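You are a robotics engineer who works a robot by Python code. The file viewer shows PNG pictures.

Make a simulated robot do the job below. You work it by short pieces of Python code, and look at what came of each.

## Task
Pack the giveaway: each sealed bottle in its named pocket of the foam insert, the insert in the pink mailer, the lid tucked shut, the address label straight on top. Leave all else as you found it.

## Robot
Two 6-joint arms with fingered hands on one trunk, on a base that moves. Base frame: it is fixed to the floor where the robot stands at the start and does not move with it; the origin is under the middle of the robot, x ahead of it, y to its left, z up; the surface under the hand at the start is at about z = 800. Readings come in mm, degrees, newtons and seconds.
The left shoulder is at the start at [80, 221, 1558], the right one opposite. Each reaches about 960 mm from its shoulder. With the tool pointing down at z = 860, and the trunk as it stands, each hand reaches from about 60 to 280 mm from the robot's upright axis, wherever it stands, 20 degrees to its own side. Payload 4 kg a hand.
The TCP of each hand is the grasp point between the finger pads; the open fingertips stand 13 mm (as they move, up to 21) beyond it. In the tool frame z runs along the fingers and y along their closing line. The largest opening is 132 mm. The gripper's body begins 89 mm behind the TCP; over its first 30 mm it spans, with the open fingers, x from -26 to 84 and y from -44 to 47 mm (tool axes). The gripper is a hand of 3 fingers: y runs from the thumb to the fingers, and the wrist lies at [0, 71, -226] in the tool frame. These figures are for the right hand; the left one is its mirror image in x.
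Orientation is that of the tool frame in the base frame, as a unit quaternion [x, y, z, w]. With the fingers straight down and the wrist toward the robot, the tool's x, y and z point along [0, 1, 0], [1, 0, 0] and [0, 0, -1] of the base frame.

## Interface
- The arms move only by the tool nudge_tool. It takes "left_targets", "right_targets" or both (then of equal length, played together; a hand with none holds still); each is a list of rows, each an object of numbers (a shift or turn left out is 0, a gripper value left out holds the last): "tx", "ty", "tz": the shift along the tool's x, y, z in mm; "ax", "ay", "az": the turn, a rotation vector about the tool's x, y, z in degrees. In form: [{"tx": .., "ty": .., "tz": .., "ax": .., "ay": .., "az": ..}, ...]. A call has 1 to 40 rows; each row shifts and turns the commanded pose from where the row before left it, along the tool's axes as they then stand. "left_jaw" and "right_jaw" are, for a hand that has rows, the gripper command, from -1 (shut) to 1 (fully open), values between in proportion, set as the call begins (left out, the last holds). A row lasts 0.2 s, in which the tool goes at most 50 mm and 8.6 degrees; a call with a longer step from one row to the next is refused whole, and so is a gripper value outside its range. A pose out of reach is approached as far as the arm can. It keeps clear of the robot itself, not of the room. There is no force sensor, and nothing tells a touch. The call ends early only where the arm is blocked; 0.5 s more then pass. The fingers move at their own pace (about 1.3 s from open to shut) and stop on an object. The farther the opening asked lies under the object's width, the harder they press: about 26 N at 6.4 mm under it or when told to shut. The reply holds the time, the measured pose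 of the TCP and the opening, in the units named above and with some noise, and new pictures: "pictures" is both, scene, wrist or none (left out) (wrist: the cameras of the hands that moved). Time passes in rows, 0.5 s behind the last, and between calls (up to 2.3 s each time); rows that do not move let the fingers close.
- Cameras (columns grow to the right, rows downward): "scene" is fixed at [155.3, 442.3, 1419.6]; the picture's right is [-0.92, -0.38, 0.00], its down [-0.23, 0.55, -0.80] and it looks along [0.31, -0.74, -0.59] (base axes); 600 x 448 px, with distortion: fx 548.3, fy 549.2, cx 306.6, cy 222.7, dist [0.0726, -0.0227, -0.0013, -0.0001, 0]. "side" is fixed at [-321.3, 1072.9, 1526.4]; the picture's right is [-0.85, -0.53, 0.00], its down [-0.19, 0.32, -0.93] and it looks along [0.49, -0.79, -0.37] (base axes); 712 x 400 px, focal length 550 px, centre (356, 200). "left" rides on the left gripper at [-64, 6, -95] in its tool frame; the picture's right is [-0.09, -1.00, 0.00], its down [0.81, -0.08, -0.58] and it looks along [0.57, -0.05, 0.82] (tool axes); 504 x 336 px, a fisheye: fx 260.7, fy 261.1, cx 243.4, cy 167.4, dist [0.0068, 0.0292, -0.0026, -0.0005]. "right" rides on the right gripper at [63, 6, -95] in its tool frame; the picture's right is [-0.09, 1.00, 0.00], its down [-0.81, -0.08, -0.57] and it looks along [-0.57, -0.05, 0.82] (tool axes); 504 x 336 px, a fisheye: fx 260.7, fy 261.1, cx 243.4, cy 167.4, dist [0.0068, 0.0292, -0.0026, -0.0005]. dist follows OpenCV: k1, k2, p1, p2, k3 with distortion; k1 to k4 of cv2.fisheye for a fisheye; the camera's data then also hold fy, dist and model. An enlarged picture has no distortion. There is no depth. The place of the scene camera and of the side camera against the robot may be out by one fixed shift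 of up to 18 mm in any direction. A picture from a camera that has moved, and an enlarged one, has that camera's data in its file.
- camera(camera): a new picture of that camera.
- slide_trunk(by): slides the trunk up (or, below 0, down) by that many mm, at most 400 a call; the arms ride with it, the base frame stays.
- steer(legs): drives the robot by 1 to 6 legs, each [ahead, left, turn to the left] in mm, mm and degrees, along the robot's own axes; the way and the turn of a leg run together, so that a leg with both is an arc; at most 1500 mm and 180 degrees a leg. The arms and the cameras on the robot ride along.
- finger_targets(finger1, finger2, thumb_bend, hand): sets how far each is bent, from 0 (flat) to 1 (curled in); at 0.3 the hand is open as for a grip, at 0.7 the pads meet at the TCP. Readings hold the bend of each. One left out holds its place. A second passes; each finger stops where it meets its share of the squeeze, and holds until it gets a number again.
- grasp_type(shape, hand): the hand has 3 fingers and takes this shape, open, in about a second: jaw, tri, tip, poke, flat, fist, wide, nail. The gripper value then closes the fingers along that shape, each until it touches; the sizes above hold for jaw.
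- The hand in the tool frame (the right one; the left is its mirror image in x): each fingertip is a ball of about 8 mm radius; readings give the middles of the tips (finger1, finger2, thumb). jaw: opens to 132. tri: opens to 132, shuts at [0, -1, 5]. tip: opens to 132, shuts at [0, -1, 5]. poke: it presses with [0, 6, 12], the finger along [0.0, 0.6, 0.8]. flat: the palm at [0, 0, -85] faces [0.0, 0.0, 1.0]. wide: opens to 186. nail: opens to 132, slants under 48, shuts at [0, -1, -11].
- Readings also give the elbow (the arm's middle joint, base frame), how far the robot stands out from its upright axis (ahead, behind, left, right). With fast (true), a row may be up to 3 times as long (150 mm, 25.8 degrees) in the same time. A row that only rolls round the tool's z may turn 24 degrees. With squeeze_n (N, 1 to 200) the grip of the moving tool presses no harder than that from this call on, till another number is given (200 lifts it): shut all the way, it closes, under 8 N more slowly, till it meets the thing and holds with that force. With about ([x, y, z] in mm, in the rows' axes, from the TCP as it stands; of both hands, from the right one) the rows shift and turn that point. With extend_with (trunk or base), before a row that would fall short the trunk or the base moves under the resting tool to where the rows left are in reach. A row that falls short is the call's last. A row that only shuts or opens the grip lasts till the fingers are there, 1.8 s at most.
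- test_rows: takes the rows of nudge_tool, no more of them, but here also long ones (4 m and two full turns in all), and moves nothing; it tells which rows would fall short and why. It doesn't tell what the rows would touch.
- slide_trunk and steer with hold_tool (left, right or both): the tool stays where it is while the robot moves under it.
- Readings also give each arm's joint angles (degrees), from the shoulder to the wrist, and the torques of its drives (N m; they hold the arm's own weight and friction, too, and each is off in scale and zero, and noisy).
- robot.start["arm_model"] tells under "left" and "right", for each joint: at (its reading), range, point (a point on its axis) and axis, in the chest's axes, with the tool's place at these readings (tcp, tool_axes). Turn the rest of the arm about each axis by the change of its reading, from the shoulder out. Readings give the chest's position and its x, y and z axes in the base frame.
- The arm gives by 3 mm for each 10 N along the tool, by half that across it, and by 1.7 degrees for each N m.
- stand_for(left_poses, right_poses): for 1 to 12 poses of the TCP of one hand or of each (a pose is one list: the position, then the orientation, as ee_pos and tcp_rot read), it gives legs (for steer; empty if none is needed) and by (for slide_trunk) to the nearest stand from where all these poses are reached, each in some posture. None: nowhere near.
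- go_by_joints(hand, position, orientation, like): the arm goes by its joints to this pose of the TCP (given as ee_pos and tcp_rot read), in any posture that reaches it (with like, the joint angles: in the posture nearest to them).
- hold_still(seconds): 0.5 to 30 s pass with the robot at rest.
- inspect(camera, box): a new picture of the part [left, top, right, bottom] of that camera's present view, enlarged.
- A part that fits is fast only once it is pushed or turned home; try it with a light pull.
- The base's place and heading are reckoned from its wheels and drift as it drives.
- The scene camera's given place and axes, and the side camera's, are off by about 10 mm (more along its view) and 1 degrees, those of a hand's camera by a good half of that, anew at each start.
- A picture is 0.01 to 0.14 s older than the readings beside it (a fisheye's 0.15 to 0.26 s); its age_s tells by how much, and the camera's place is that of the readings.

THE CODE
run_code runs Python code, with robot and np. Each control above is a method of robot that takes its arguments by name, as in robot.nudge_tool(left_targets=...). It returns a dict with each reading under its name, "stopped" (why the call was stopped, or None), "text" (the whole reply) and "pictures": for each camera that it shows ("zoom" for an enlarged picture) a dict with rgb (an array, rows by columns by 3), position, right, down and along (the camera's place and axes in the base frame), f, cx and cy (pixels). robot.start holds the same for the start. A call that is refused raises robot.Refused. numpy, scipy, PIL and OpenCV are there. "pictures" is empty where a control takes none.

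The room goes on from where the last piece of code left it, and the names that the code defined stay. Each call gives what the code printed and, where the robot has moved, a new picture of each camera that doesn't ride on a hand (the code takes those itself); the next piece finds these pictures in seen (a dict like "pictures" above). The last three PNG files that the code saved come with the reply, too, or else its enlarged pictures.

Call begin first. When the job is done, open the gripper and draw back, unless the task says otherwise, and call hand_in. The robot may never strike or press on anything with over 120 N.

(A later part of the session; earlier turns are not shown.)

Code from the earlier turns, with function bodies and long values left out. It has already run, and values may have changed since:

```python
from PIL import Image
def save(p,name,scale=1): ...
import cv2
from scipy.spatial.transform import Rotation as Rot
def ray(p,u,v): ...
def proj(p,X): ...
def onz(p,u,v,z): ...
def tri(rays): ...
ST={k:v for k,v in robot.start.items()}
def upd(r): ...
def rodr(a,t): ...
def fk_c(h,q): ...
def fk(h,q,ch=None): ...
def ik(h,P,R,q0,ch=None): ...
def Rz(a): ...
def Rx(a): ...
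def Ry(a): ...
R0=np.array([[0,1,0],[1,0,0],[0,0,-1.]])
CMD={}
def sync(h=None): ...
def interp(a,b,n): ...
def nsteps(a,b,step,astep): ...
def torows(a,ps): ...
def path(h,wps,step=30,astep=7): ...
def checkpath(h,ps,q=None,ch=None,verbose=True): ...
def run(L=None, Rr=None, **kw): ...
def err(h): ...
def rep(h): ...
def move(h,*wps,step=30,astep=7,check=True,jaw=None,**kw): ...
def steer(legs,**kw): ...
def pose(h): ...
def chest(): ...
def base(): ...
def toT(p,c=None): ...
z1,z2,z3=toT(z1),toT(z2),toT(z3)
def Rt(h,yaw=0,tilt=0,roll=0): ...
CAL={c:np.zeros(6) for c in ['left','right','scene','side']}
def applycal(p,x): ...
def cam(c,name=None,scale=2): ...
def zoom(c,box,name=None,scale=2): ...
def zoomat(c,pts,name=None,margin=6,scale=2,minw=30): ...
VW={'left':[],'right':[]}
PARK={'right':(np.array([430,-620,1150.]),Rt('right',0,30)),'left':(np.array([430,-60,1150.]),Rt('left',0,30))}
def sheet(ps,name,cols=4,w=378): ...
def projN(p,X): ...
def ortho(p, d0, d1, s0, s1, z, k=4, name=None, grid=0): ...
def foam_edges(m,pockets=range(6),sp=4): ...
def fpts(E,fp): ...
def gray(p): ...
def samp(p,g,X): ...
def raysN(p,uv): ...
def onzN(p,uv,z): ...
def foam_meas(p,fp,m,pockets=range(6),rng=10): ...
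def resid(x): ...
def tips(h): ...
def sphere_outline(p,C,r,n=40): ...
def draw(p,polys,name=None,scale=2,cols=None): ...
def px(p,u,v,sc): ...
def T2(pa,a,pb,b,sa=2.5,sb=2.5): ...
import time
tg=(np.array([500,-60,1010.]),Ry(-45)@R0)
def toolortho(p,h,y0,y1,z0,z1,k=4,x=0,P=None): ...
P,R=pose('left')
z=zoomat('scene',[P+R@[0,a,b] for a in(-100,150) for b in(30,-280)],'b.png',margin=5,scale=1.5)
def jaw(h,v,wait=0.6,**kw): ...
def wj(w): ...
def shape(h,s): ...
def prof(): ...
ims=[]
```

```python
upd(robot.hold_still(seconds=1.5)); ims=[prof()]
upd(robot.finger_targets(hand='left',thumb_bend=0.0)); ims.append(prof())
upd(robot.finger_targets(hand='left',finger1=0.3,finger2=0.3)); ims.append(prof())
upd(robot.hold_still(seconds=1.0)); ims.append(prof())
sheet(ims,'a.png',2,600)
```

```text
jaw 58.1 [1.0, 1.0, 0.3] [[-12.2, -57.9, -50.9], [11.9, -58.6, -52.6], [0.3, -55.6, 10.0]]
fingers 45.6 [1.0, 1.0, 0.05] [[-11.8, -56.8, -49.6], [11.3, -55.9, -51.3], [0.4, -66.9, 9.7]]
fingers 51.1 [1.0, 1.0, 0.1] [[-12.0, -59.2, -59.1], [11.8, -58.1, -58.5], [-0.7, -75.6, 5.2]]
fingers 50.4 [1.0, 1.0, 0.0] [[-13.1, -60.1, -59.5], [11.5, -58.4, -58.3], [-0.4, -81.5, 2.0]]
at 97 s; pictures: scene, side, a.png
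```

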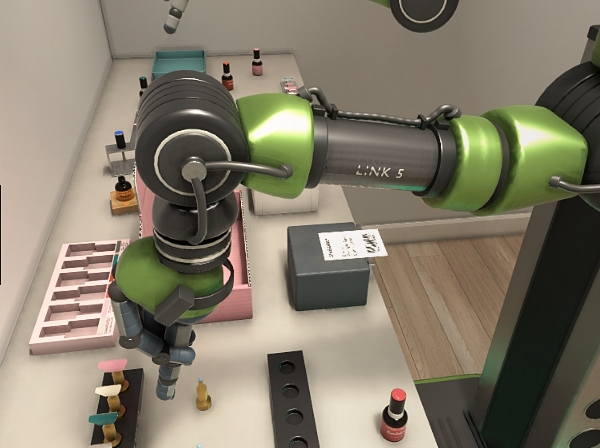

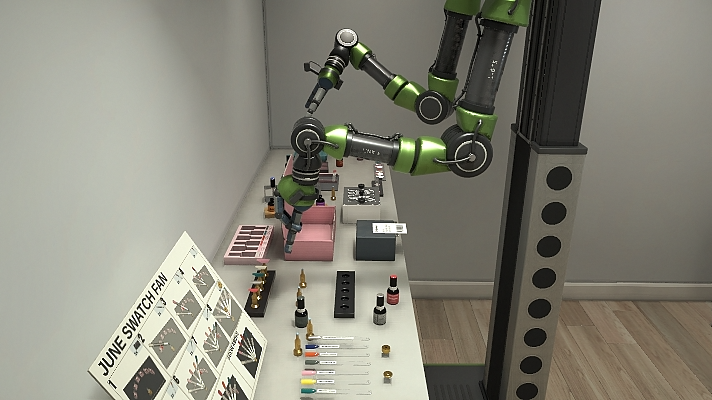

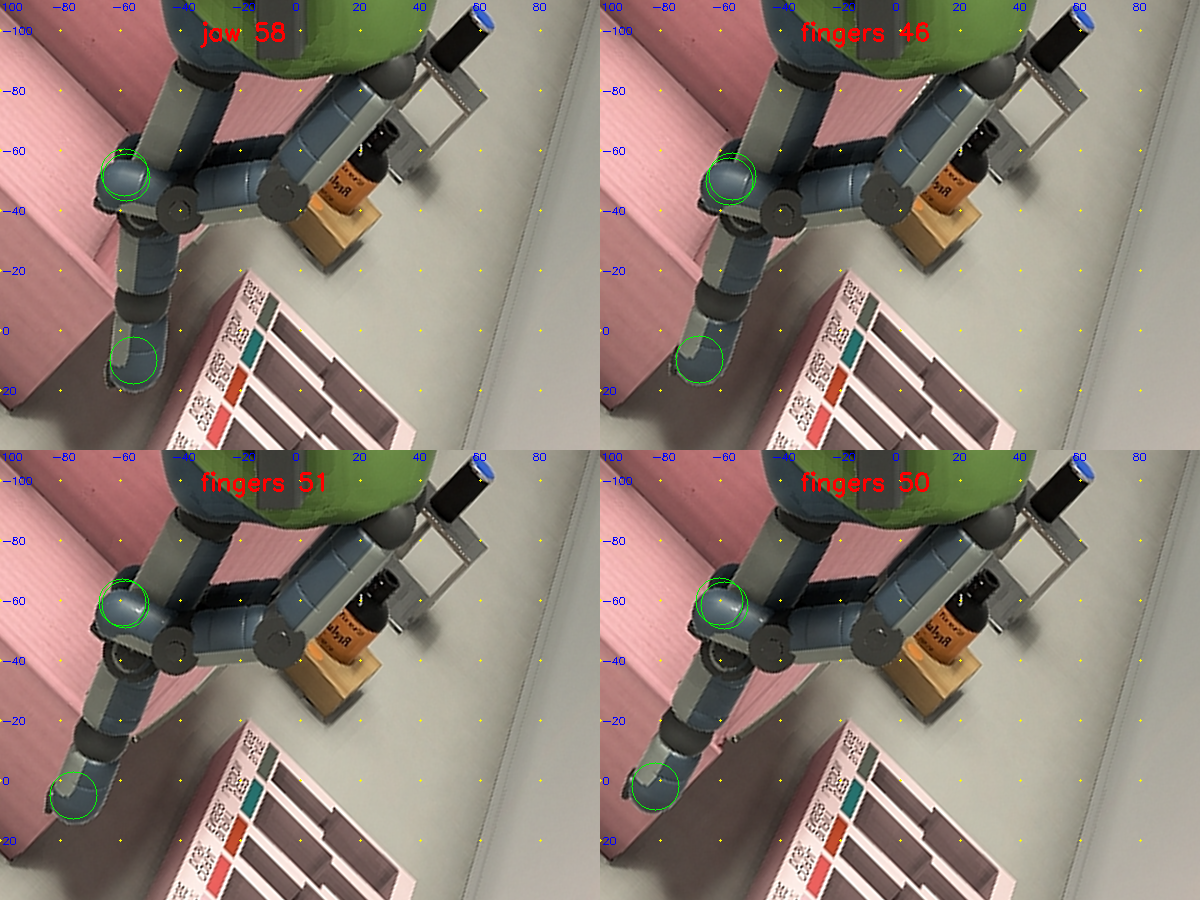

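```python
ims=[]
upd(robot.finger_targets(hand='left',finger1=1.0,finger2=1.0)); upd(robot.hold_still(seconds=0.7)); ims.append(prof())
upd(robot.finger_targets(hand='left',thumb_bend=0.0)); upd(robot.hold_still(seconds=0.7)); ims.append(prof())
sheet(ims,'a.png',2,600)
cam('left','b.png');
```

```text
fingers 55.8 [1.0, 1.0, 0.02] [[-12.4, -56.0, -65.8], [11.3, -56.2, -64.9], [0.3, -87.1, -0.5]]
fingers 56.5 [1.0, 1.0, 0.02] [[-12.4, -56.0, -65.8], [11.3, -56.2, -64.9], [0.3, -87.1, -0.5]]
at 100 s; pictures: scene, side, a.png, b.png
```

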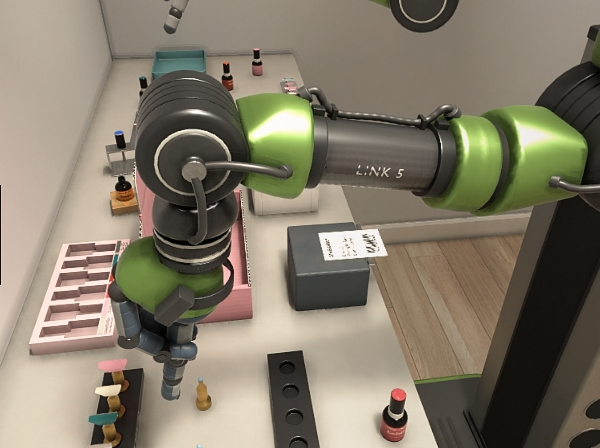

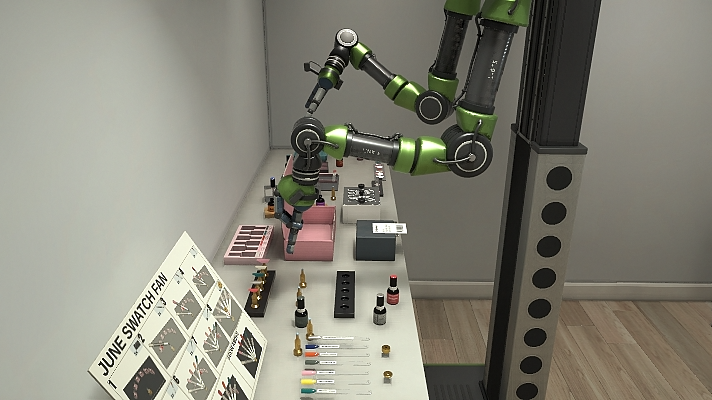

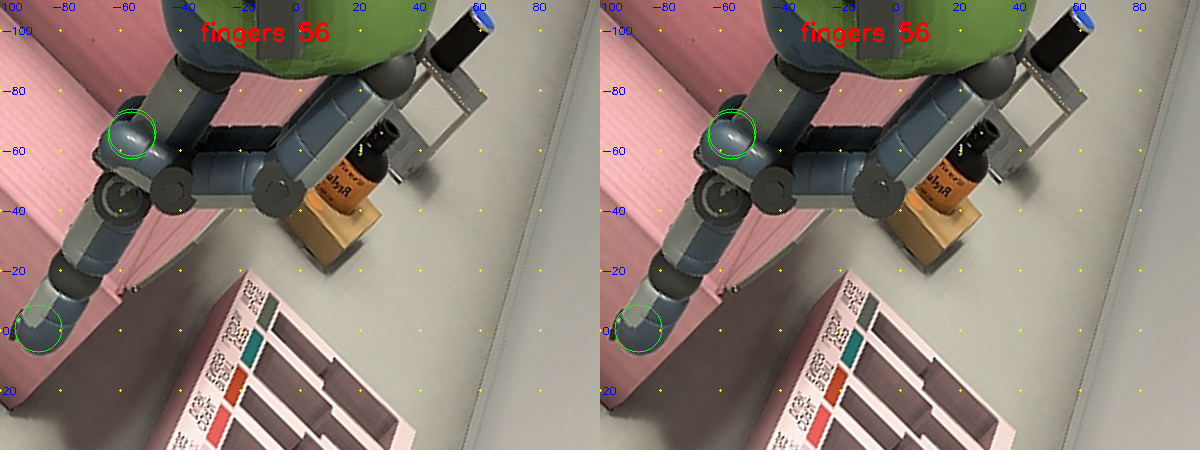

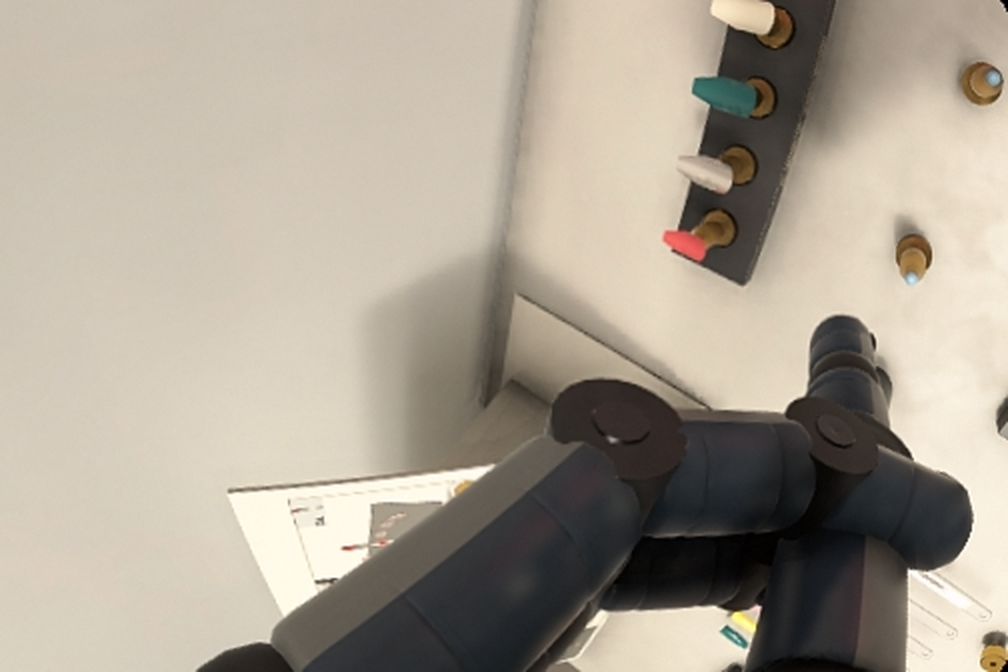

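```python
def ft(h,**kw):
    upd(robot.finger_targets(hand=h,**kw)); print(kw,ST[h+'_bend'],ST[h+'_fingertips'])
ims=[]
for i in range(3): ft('left',finger1=0.3)
ims.append(prof())
for i in range(3): ft('left',finger2=0.3)
ims.append(prof())
sheet(ims,'a.png',2,600)
```

```text
{'finger1': 0.3} [1.0, 1.0, 0.02] [[-12.0, -59.1, -63.1], [11.3, -56.2, -64.9], [0.3, -87.1, -0.5]]
{'finger1': 0.3} [1.0, 1.0, 0.02] [[-11.7, -59.6, -62.5], [11.3, -56.2, -64.9], [0.3, -87.1, -0.5]]
{'finger1': 0.3} [1.0, 1.0, 0.02] [[-12.3, -60.5, -61.6], [11.5, -56.5, -66.1], [0.3, -87.1, -0.5]]
fingers 53.1 [1.0, 1.0, 0.02] [[-12.3, -60.5, -61.6], [11.5, -56.5, -66.1], [0.3, -87.1, -0.5]]
{'finger2': 0.3} [1.0, 1.0, 0.01] [[-12.4, -61.3, -63.0], [12.5, -59.9, -64.5], [0.5, -89.7, -2.8]]
{'finger2': 0.3} [1.0, 1.0, 0.02] [[-13.0, -61.1, -64.0], [12.5, -59.9, -64.5], [0.5, -89.7, -2.8]]
{'finger2': 0.3} [1.0, 1.0, 0.02] [[-13.0, -61.1, -64.0], [11.7, -61.1, -63.8], [0.5, -89.7, -2.8]]
fingers 53.2 [1.0, 1.0, 0.02] [[-13.0, -61.1, -64.0], [11.7, -61.1, -63.8], [0.5, -89.7, -2.8]]
at 107 s; pictures: scene, side, a.png
```

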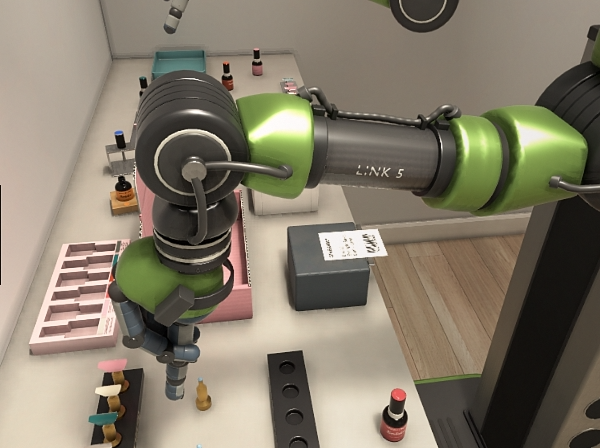

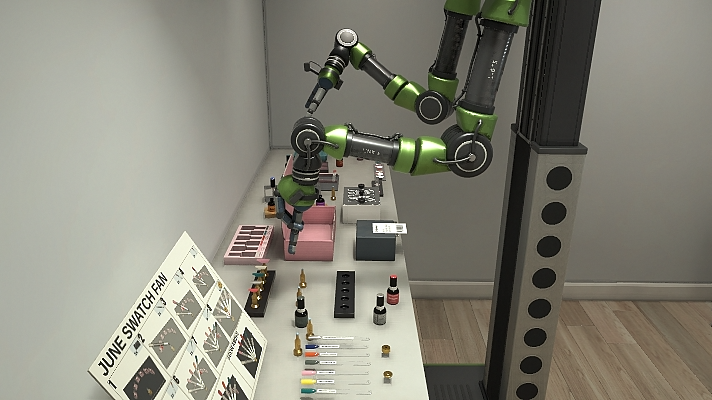

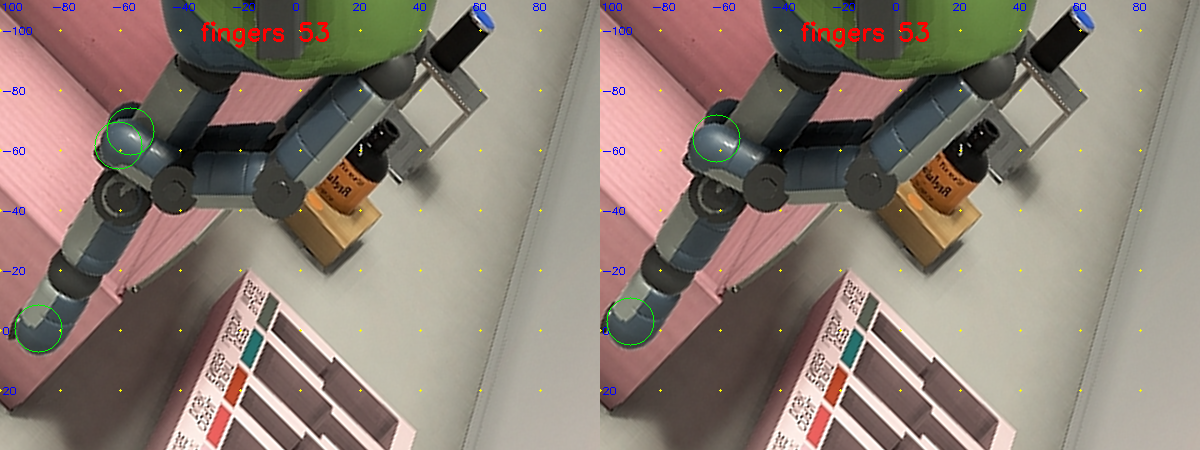

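```python
ims=[]
shape('left','fist'); upd(robot.hold_still(seconds=3)); ims.append(prof())
ft('left',thumb_bend=1.0); ft('left',thumb_bend=1.0); ims.append(prof())
sheet(ims,'a.png',2,600)
```

```text
fist 0.1 [1.0, 1.0, 0.7] [[-11.8, -36.8, -75.0], [11.8, -36.5, -76.7], [-0.1, 17.7, -0.8]]
{'thumb_bend': 1.0} [1.0, 1.0, 0.96] [[-11.9, -36.0, -76.6], [11.6, -34.9, -78.8], [0.1, 31.8, -28.6]]
{'thumb_bend': 1.0} [1.0, 1.0, 0.99] [[-11.7, -35.1, -78.6], [11.6, -34.9, -78.8], [-0.1, 31.5, -29.2]]
fingers 68.5 [1.0, 1.0, 0.99] [[-11.7, -35.1, -78.6], [11.6, -34.9, -78.8], [-0.1, 31.5, -29.2]]
at 113 s; pictures: scene, side, a.png
```

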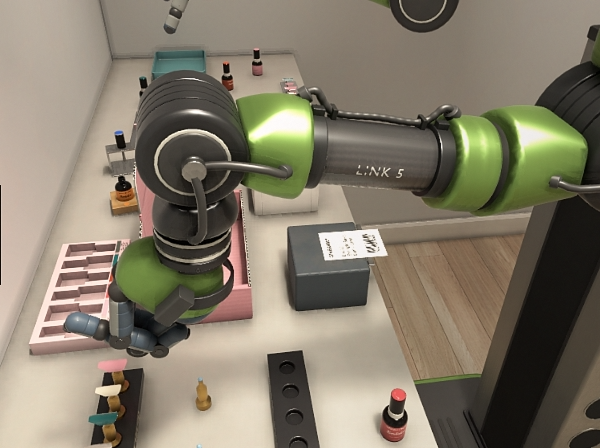

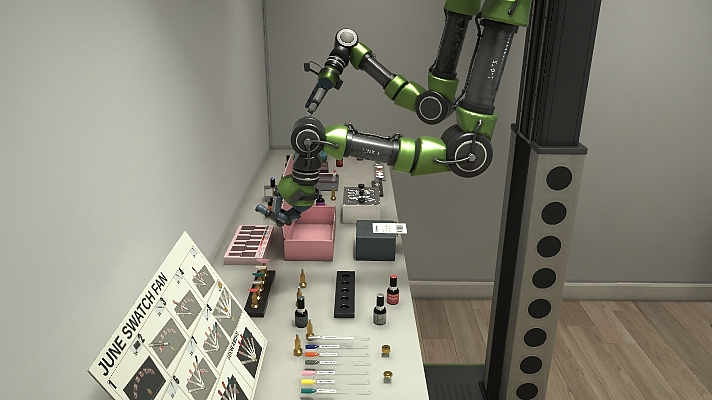

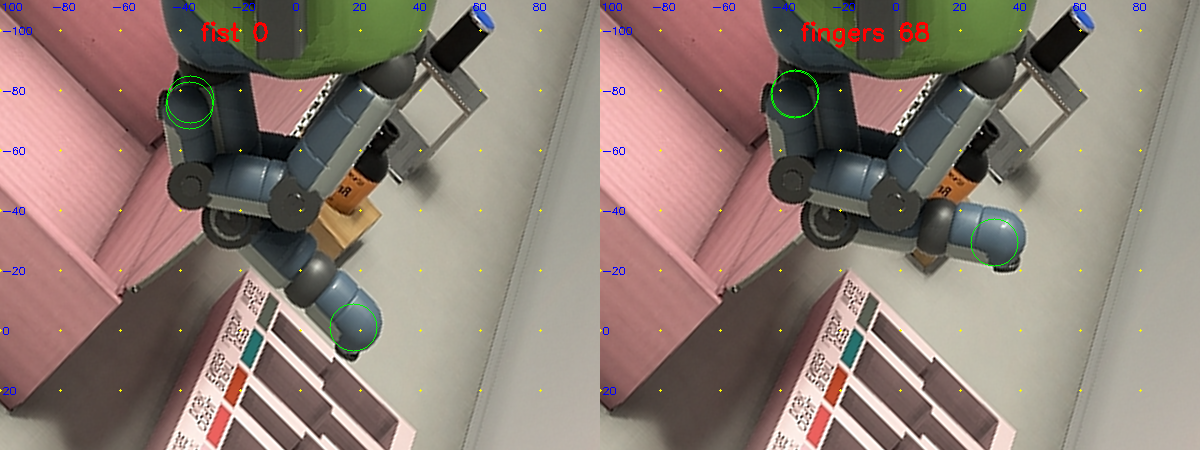

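```python
ims=[]
for b in [0.9,0.75,0.55,0.3]:
    ft('left',finger1=b,finger2=b); upd(robot.hold_still(seconds=1)); ims.append(prof())
sheet(ims,'a.png',2,600)
```

```text
{'finger1': 0.9, 'finger2': 0.9} [1.0, 1.0, 0.97] [[-11.6, -44.2, -67.5], [12.0, -45.2, -66.6], [0.1, 33.8, -30.0]]
fingers 72.4 [1.0, 1.0, 0.97] [[-11.6, -44.2, -67.5], [12.0, -45.2, -66.6], [0.1, 33.8, -30.0]]
{'finger1': 0.75, 'finger2': 0.75} [1.0, 1.0, 0.99] [[-12.1, -48.9, -62.4], [11.6, -49.3, -60.6], [0.0, 32.3, -28.9]]
fingers 74.0 [1.0, 1.0, 0.99] [[-11.9, -50.7, -60.5], [12.3, -51.5, -59.2], [0.0, 31.3, -29.2]]
{'finger1': 0.55, 'finger2': 0.55} [1.0, 1.0, 1.0] [[-11.8, -51.7, -59.7], [12.4, -53.1, -57.6], [0.3, 29.7, -29.4]]
fingers 74.0 [1.0, 1.0, 1.0] [[-11.7, -53.5, -57.7], [12.4, -53.1, -57.6], [-0.2, 30.1, -28.7]]
{'finger1': 0.3, 'finger2': 0.3} [1.0, 1.0, 1.0] [[-11.7, -53.5, -57.7], [12.4, -53.1, -57.6], [-0.2, 30.1, -28.7]]
fingers 74.0 [1.0, 1.0, 1.0] [[-11.7, -53.5, -57.7], [12.4, -53.1, -57.6], [-0.2, 30.1, -28.7]]
at 122 s; pictures: scene, side, a.png
```

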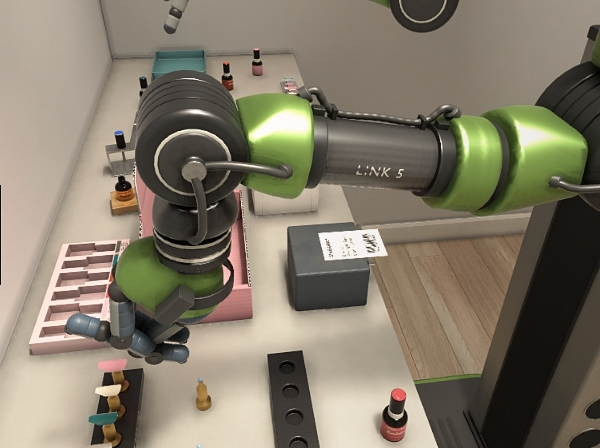

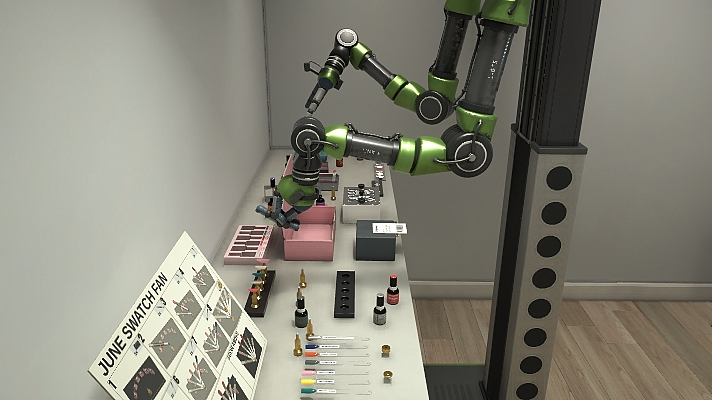

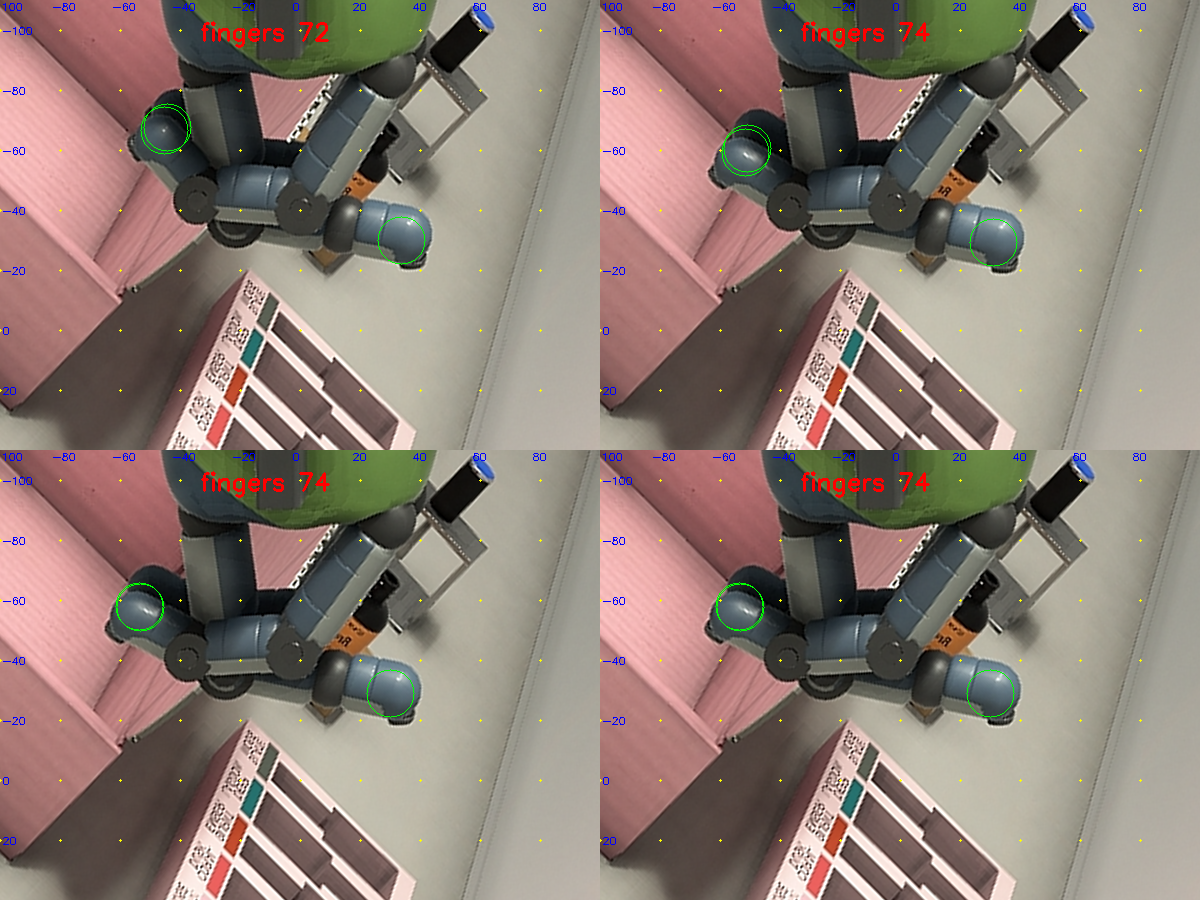

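```python
ims=[]
shape('left','flat'); ims.append(prof())
for i in range(3):
    upd(robot.hold_still(seconds=10)); ims.append(prof())
sheet(ims,'a.png',2,600)
```

```text
flat 126.2 [1.0, 1.0, 0.31] [[-12.4, -56.2, -38.8], [12.1, -56.2, -40.3], [0.9, 8.3, 6.6]]
flat 126.2 [0.81, 0.81, 0.05] [[-12.3, -25.5, -0.3], [12.0, -25.4, 1.0], [-0.1, 26.8, -0.8]]
flat 126.2 [0.81, 0.82, 0.05] [[-12.3, -25.5, -0.3], [11.7, -27.0, -2.3], [-0.1, 26.8, -0.8]]
flat 126.2 [0.81, 0.82, 0.05] [[-12.3, -25.5, -0.3], [11.7, -27.0, -2.3], [-0.1, 26.8, -0.8]]
at 153 s; pictures: scene, side, a.png
```

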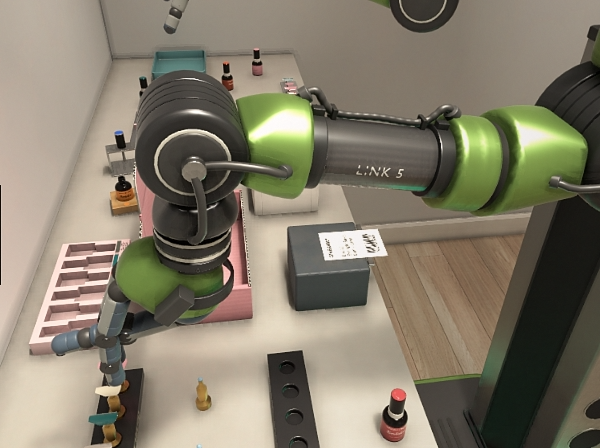

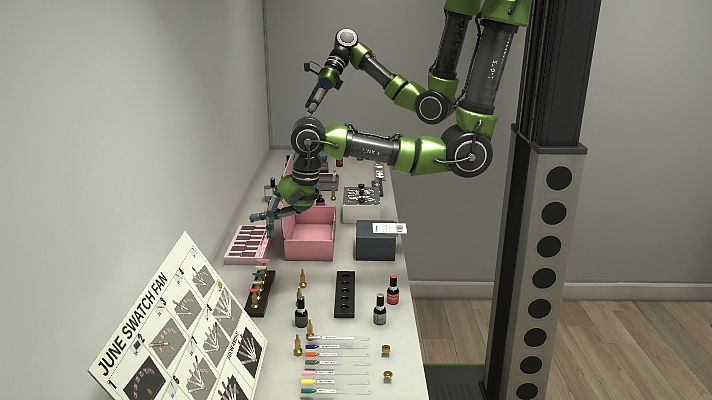

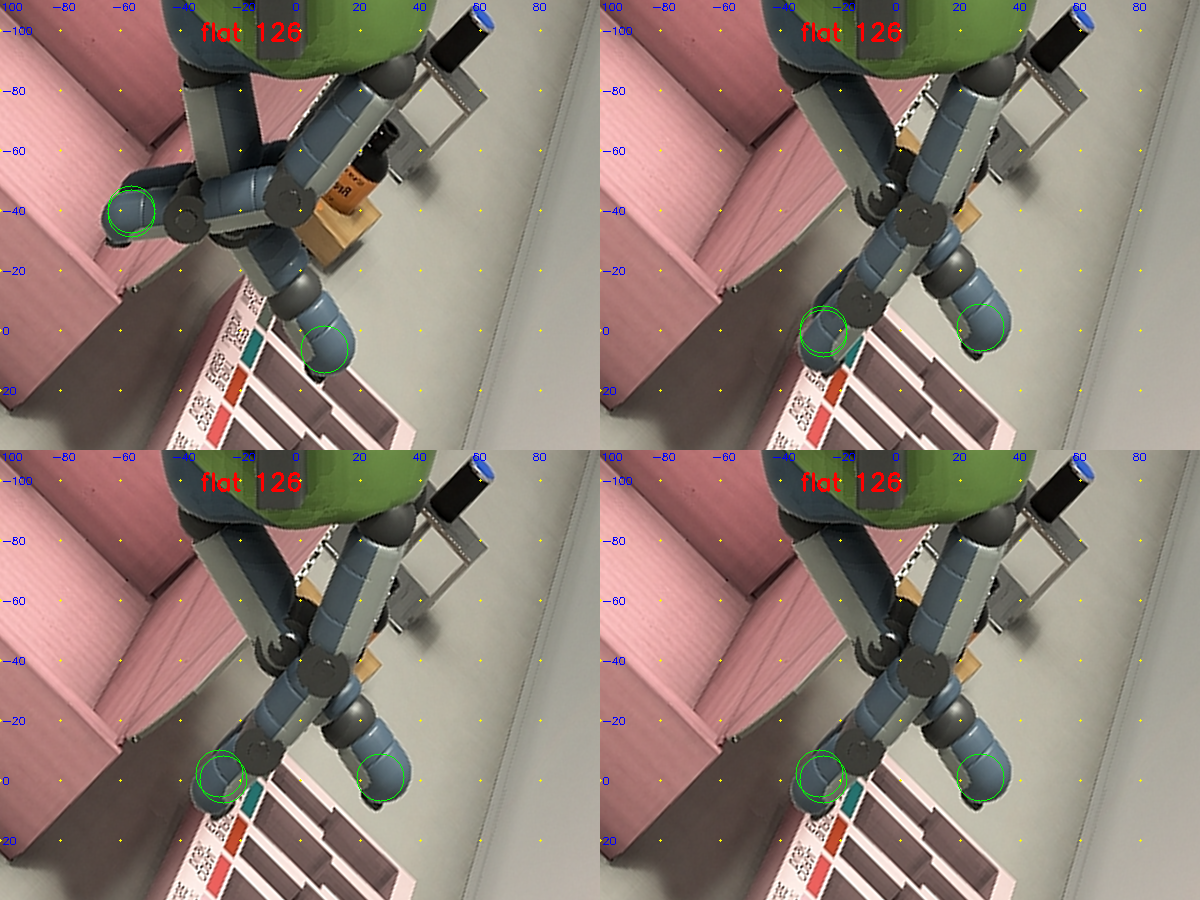

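```python
ims=[]
shape('left','wide'); upd(robot.hold_still(seconds=5)); ims.append(prof())
upd(robot.hold_still(seconds=10)); ims.append(prof())
sheet(ims,'a.png',2,600)
```

```text
wide 0.0 [0.76, 0.77, 0.31] [[-11.4, -12.3, 5.1], [11.6, -12.8, 3.8], [1.1, 27.2, -4.3]]
wide 184.7 [0.01, 0.02, 0.22] [[-11.7, 102.7, -12.8], [12.7, 101.8, -12.2], [-0.4, -101.8, -14.3]]
at 169 s; pictures: scene, side, a.png
```

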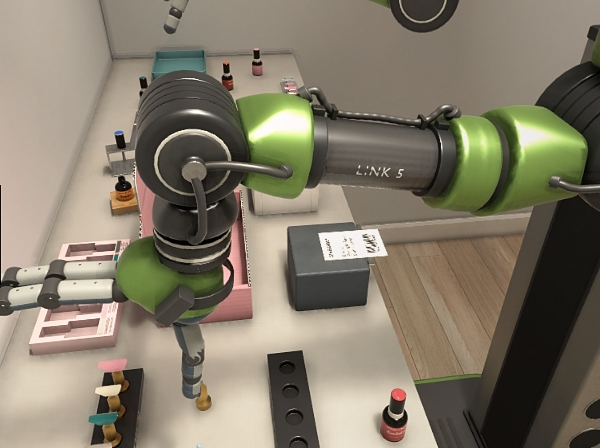

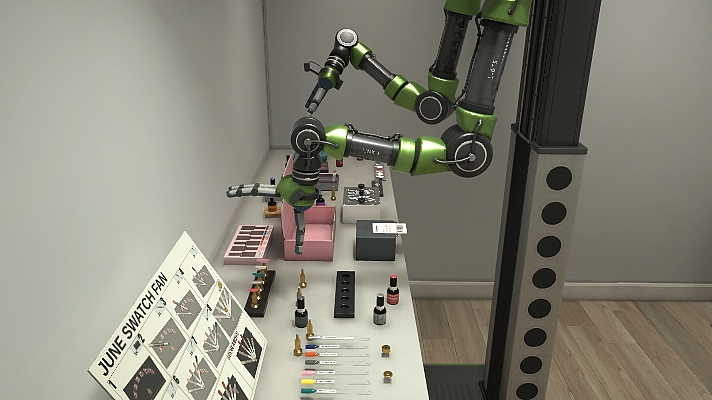

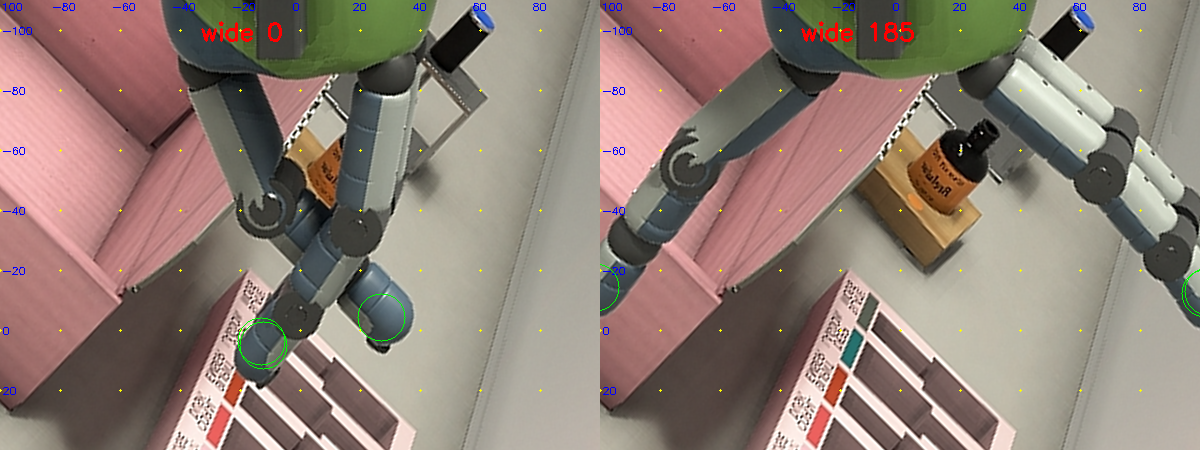

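```python
shape('left','jaw'); upd(robot.hold_still(seconds=1)); print(ST['left_fingertips'],ST['left_grip_width'])
move('left',((420,-100,1060),Rt('left',-20,30)),PARK['left'],step=40,astep=8)
def recal(p): return applycal(p['raw'],CAL[p['cam']])
# wall line and foam bottom from the calibration views
va=recal(VW['right'][3][1]); vb=recal(VW['right'][4][1]); vc=recal(VW['left'][5][1]); vd=recal(VW['right'][5][1])
ims=[ortho(v,520,730,-500,-240,798,3,grid=20) for v in (va,vb,vc,vd)]
sheet([{'rgb':i} for i in ims],'a.png',2,780)
```

```text
[[-12.2, 74.5, 6.3], [12.8, 74.3, 5.5], [-0.5, -74.9, 4.0]] 132.0
left pos [ 430.74  -61.52 1151.8 ] err [ 0.74 -1.52  1.8 ] [ 0.28 -0.35  0.13] w 132.0 q [15.8, -0.5, 0.0, 125.4, 47.8, -102.5, 83.3]
at 174 s; pictures: scene, side, a.png
```

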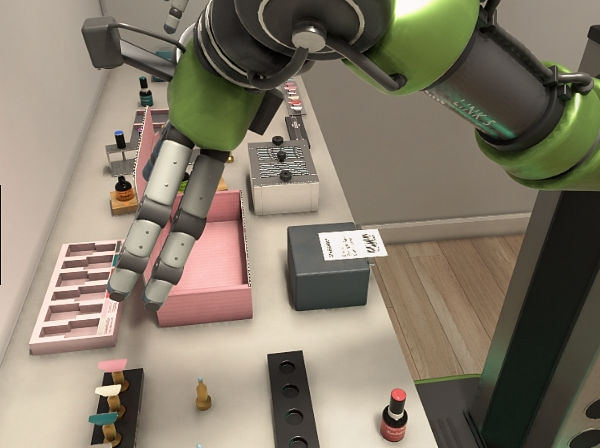

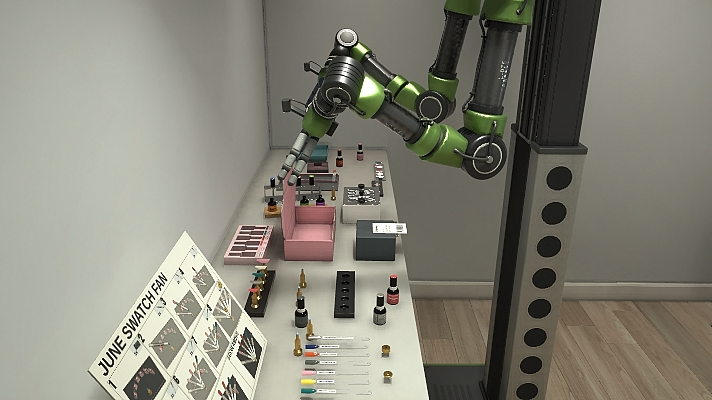

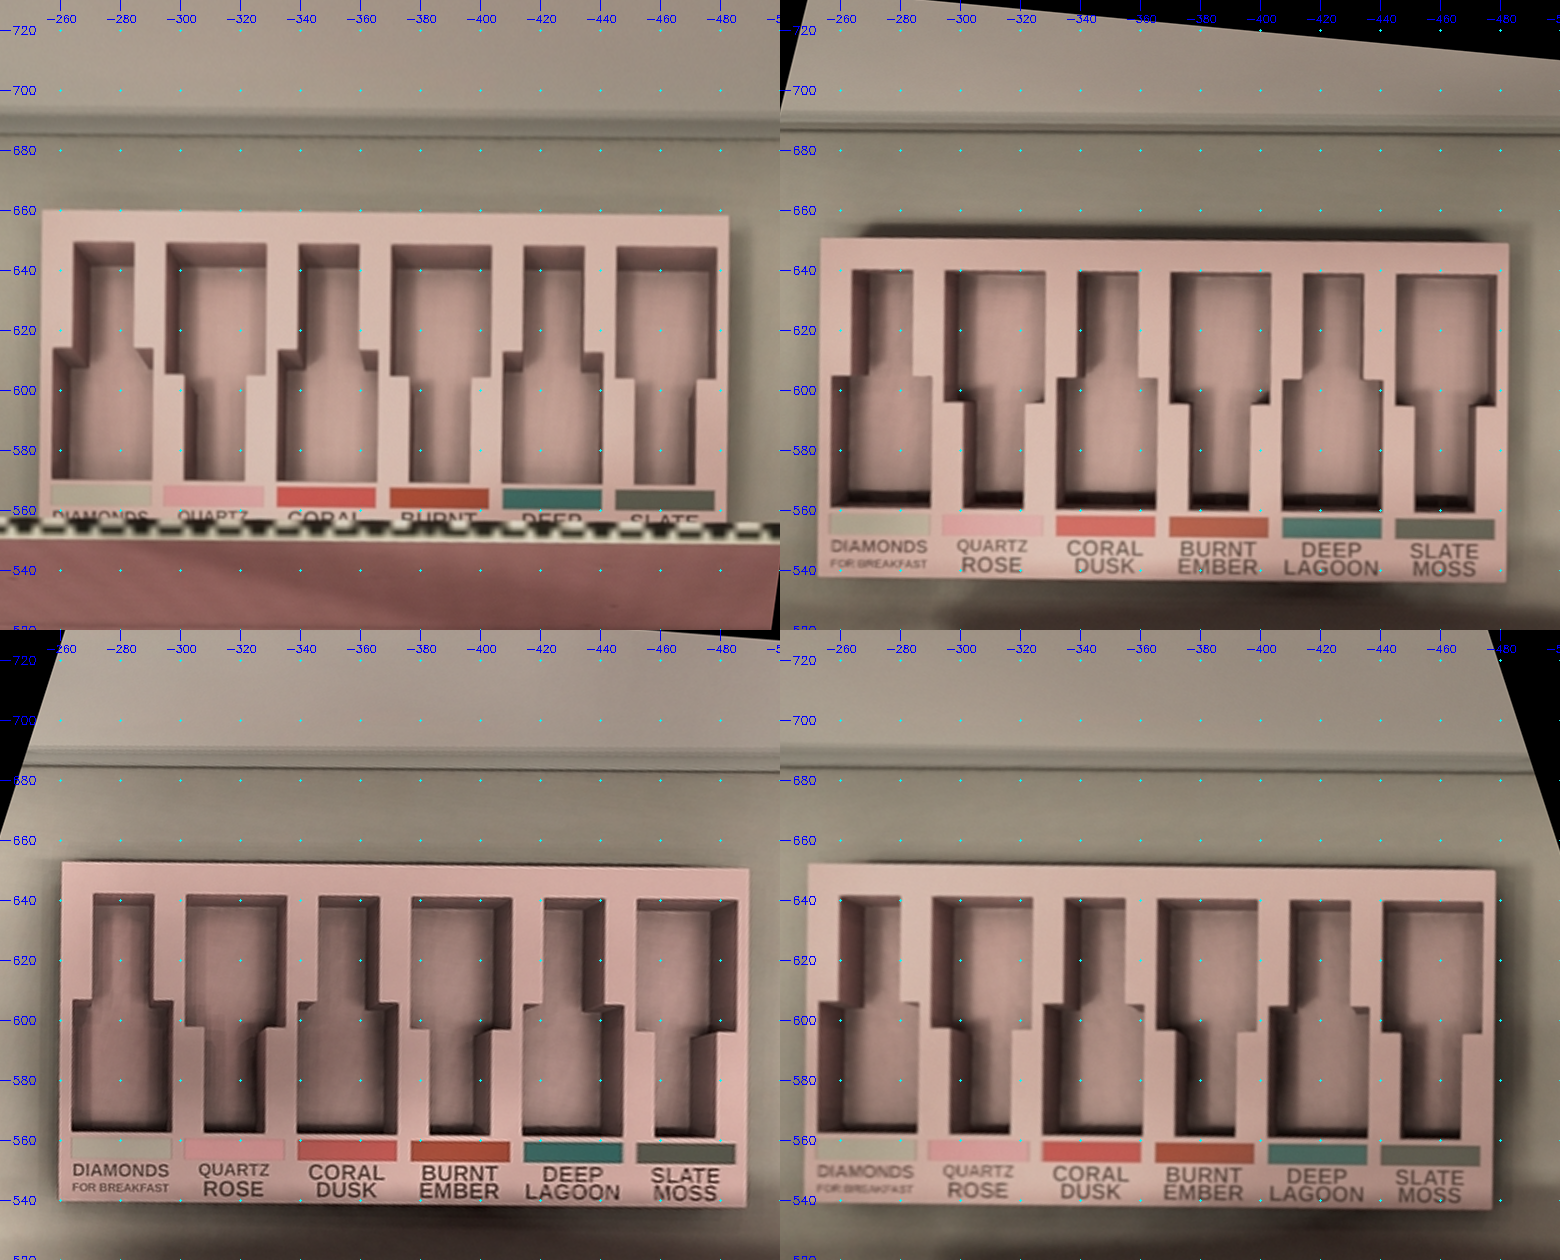

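```python
z1c=applycal(z1,CAL['right']); z3c=applycal(z3,CAL['left'])
print('foam bottom FL',T2(z1c,(212,788),z3c,(54,729),2,2)); print('foam top FL',T2(z1c,(159,779),z3c,(86,731),2,2))
move('left',((330,-20,1150),Rt('left',0,20)),step=40)
move('right',((330,-700,1150),Rt('right',0,20)),step=40)
s1=zoom('scene',[10,90,400,390],'a.png',2.4); s2=zoom('side',[210,140,430,340],'b.png',2)
```

```text
foam bottom FL (array([ 540.55, -260.44,  798.27]), [0.8, 0.8])
foam top FL (array([ 537.97, -260.21,  823.3 ]), [0.9, 0.9])
Traceback (most recent call last):
  File "code35", line 4, in <module>
    move('left',((330,-20,1150),Rt('left',0,20)),step=40)
    ~~~~^^^^^^^^^^^^^^^^^^^^^^^^^^^^^^^^^^^^^^^^^^^^^^^^^
  File "code8", line 29, in move
    if w>3: raise Exception('IK fails %.1f %s'%(w,q))
            ^^^^^^^^^^^^^^^^^^^^^^^^^^^^^^^^^^^^^^^^^
Exception: IK fails 16.6 [  25.44   -7.36    0.    133.43   50.44 -115.     85.05]
at 174 s; pictures: none, as the robot has not moved
```

```python
ZT=798.
OBS={'table':((160,690),(-1400,660),(760,ZT)),'wall':((690,900),(-1500,900),(0,2500)),'endwall':((-2000,900),(-1600,-1370),(0,2500)),
 'lid':((477,484),(-586,-246),(858,1040)),'box':((346,482),(-546,-285),(ZT,861)),'foam':((539,648),(-479,-259),(ZT,836)),
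 'printer':((150,305),(-415,-295),(ZT,885)),'dust':((185,330),(-730,-545),(ZT,885)),'openb':((385,625),(-680,-570),(ZT,870)),
 'brushes':((420,660),(-820,-720),(ZT,900)),'nails':((505,560),(-230,-30),(ZT,862)),'poster':((470,690),(110,570),(ZT,1070)),'gold':((380,445),(-150,125),(ZT,848)),'rack':((290,345),(-205,-5),(ZT,815))}
def hand_spheres(h,w=132):
    sx=1 if h=='right' else -1; t=w/2+8; k=min(w,132)/132
    S=[((0,0,-110),46),((sx*64,6,-97),24),((sx*72,6,-120),14),((-sx*46,0,-105),20),((0,15,-150),36),((0,40,-185),38),((0,71,-226),52)]
    for x in (12,-12):
        for y,z,r in [(t,5,8),((t+40+25*k)/2+3,-14,9),(46+14*k,-40,10),(40,-62,10)]: S.append(((x,y,z),r))
    for y,z,r in [(t,4,8.5),((t+46+16*k)/2,-18,9.5),(50+12*k,-43,11),(42,-65,10)]: S.append(((0,-y,z),r))
    return np.array([s[0] for s in S],float),np.array([s[1] for s in S],float)
def body(h,q,ch=None,w=132,extra=None):
    p,R,pts=fk(h,q,ch); C,r=hand_spheres(h,w); C=C@R.T+p; nh=len(C)
    A=[];B=[]
    for t in np.linspace(0,1,7): A.append(pts[1]+(pts[3]-pts[1])*t); B.append(60)
    B[-1]=72
    for t in np.linspace(0.1,0.95,9): A.append(pts[3]+(pts[5]-pts[3])*t); B.append(56 if t<0.4 else 42)
    if extra is not None:
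        for c,rr in extra: A.append(R@np.array(c,float)+p); B.append(rr)
    return np.r_[C,A],np.r_[r,B]
def clear(C,r,skip=()):
    out={}
    for k,b in OBS.items():
        if k in skip: continue
        b=np.array(b,float); d=np.maximum(np.maximum(b[:,0]-C,C-b[:,1]),0)
        out[k]=float((np.linalg.norm(d,axis=1)-r).min())
    return out
def other(h): return 'left' if h=='right' else 'right'
def pathclear(h,ps,q=None,ch=None,w=None,skip=(),extra=None,qo=None):
    q=np.array(ST[h+'_joint angles'] if q is None else q,float); worst=0; jump=0; res={}
    w=ST[h+'_grip_width'] if w is None else w
    o=other(h); Co,ro=body(o,ST[o+'_joint angles'] if qo is None else qo,ch,ST[o+'_grip_width'])
    for P,R in ps:
        q2,e=ik(h,P,R,q,ch); worst=max(worst,e); jump=max(jump,np.abs(q2-q).max()); q=q2
        C,r=body(h,q,ch,w,extra); c=clear(C,r,skip)
        if 'arm' not in skip: c['arm']=float((np.linalg.norm(C[:,None]-Co[None],axis=2)-r[:,None]-ro[None]).min())
        for k,v in c.items(): res[k]=min(res.get(k,1e9),v)
    return worst,jump,q,{k:round(v) for k,v in sorted(res.items(),key=lambda x:x[1])[:4]}
def jpath(h,q1,q0=None,dq=7,start=None,end=None):
    q0=np.array(ST[h+'_joint angles'] if q0 is None else q0,float); q1=np.array(q1,float)
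    n=max(2,int(np.ceil(np.abs(q1-q0).max()/dq)))
    start=start or CMD[h]
    while True:
        ps=[fk(h,q0+(q1-q0)*i/n)[:2] for i in range(0,n+1)]
        ps=[(p,Rot.from_matrix(R).as_matrix()) for p,R in ps]
        d0=start[0]-ps[0][0]; ps=[(p+d0*(1-i/n),R) for i,(p,R) in enumerate(ps)][1:]
        if end is not None: ps[-1]=end
        if all(nsteps(a,b,42,8.2)==1 for a,b in zip([start]+ps[:-1],ps)): return ps
        n+=1
def ikbest(h,P,R,seeds=None,ch=None):
    seeds=seeds or [ST[h+'_joint angles'],[0,10,0,100,40,-80,90],[0,10,0,100,-40,-80,-90],[0,10,0,100,0,-60,150],[0,10,0,100,0,-60,-150],[0,0,0,100,80,-60,0],[0,0,0,100,-80,-60,0]]
    out=[]
    for sd in seeds:
        q,e=ik(h,np.array(P,float),R,sd,ch)
        if e<0.5 and not any(np.abs(q-o).max()<2 for o in out): out.append(q)
    return out
def go(h,ps,minc=8,skip=(),w=None,extra=None,dry=False,jaw=None,**kw):
    e,j,q,c=pathclear(h,ps,w=w,skip=skip,extra=extra)
    print(h,'rows',len(ps),'ik %.1f jump %.0f'%(e,j),'q',np.round(q),c)
    if dry: return q
    if e>3 or j>30 or min(c.values())<minc: raise Exception('path not safe')
    if jaw is not None: kw[h+'_jaw']=float(jaw)
    r=run(L=ps,**kw) if h=='left' else run(Rr=ps,**kw)
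    rep(h)
    if r['stopped']: raise Exception('stopped')
    return r
def mv(h,*wps,step=35,astep=7.5,**kw): return go(h,path(h,wps,step,astep),**kw)
def jmv(h,P,R,seed=None,**kw):
    P=np.array(P,float); q,e=ik(h,P,R,ST[h+'_joint angles'] if seed is None else seed)
    if e>1: raise Exception('no ik %.1f %s'%(e,q))
    return go(h,jpath(h,q,end=(P,R)),**kw)
def meas(h,n=4):
    Ps=[];Rs=[]
    for i in range(n):
        upd(robot.hold_still(seconds=0.5)); p,R=pose(h); Ps.append(p); Rs.append(R)
    return np.mean(Ps,0),Rot.from_matrix(np.array(Rs)).mean().as_matrix(),np.std(Ps,0)
print(meas('left',6),meas('right',6))
jmv('left',(380,40,1150),Rt('left',10,35))
jmv('right',(380,-700,1150),Rt('right',0,35))
s1=zoom('scene',[10,90,400,390],'a.png',2.4); s2=zoom('side',[210,140,430,340],'b.png',2)
```

```text
(array([ 431.02,  -61.66, 1151.62]), array([[-0.86, -0.  ,  0.5 ],
       [ 0.  ,  1.  ,  0.  ],
       [-0.5 ,  0.  , -0.86]]), array([0.05, 0.03, 0.07])) (array([ 431.43, -621.41, 1150.32]), array([[ 0.87,  0.  ,  0.5 ],
       [ 0.  , -1.  ,  0.  ],
       [ 0.5 , -0.  , -0.87]]), array([0.  , 0.  , 0.04]))
left rows 3 ik 0.0 jump 6 q [  34.   -6.    0.  129.   52. -103.   74.] {'poster': 101, 'lid': 182, 'wall': 247, 'gold': 283}
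left pos [ 379.82   37.98 1151.  ] err [-0.18 -2.02  1.  ] [ 0.19 -0.01 -0.25] w 132.0 q [34.0, -6.9, 0.0, 130.0, 51.8, -103.2, 74.5]
Traceback (most recent call last):
  File "code36", line 81, in <module>
    jmv('right',(380,-700,1150),Rt('right',0,35))
    ~~~^^^^^^^^^^^^^^^^^^^^^^^^^^^^^^^^^^^^^^^^^^
  File "code36", line 72, in jmv
    if e>1: raise Exception('no ik %.1f %s'%(e,q))
            ^^^^^^^^^^^^^^^^^^^^^^^^^^^^^^^^^^^^^^
Exception: no ik 4.1 [  43.32    1.07    0.    120.66   58.38 -115.     63.9 ]
at 182 s; pictures: scene, side
```

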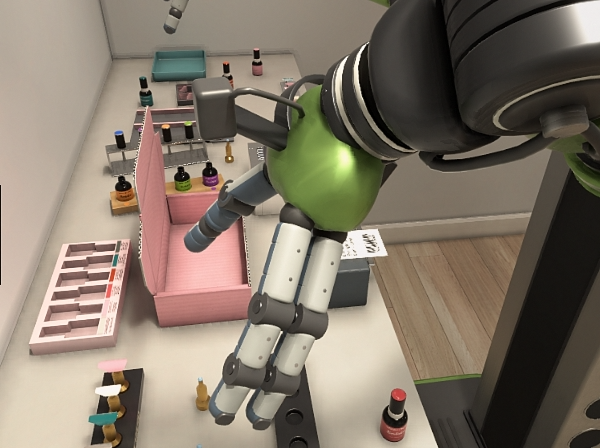

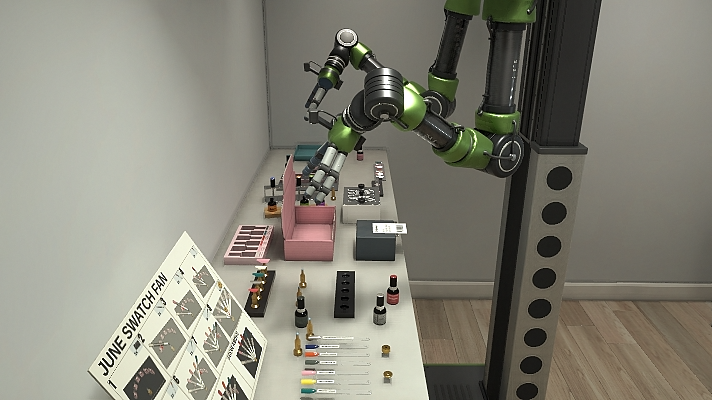

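```python
s1=zoom('scene',[20,170,270,370],'a.png',2.4); s2=zoom('side',[210,160,420,330],'b.png',2)
print(s1['rgb'].shape,s2['rgb'].shape)
```

```text
(447, 600, 3) (400, 712, 3)
at 182 s; pictures: a.png, b.png
```

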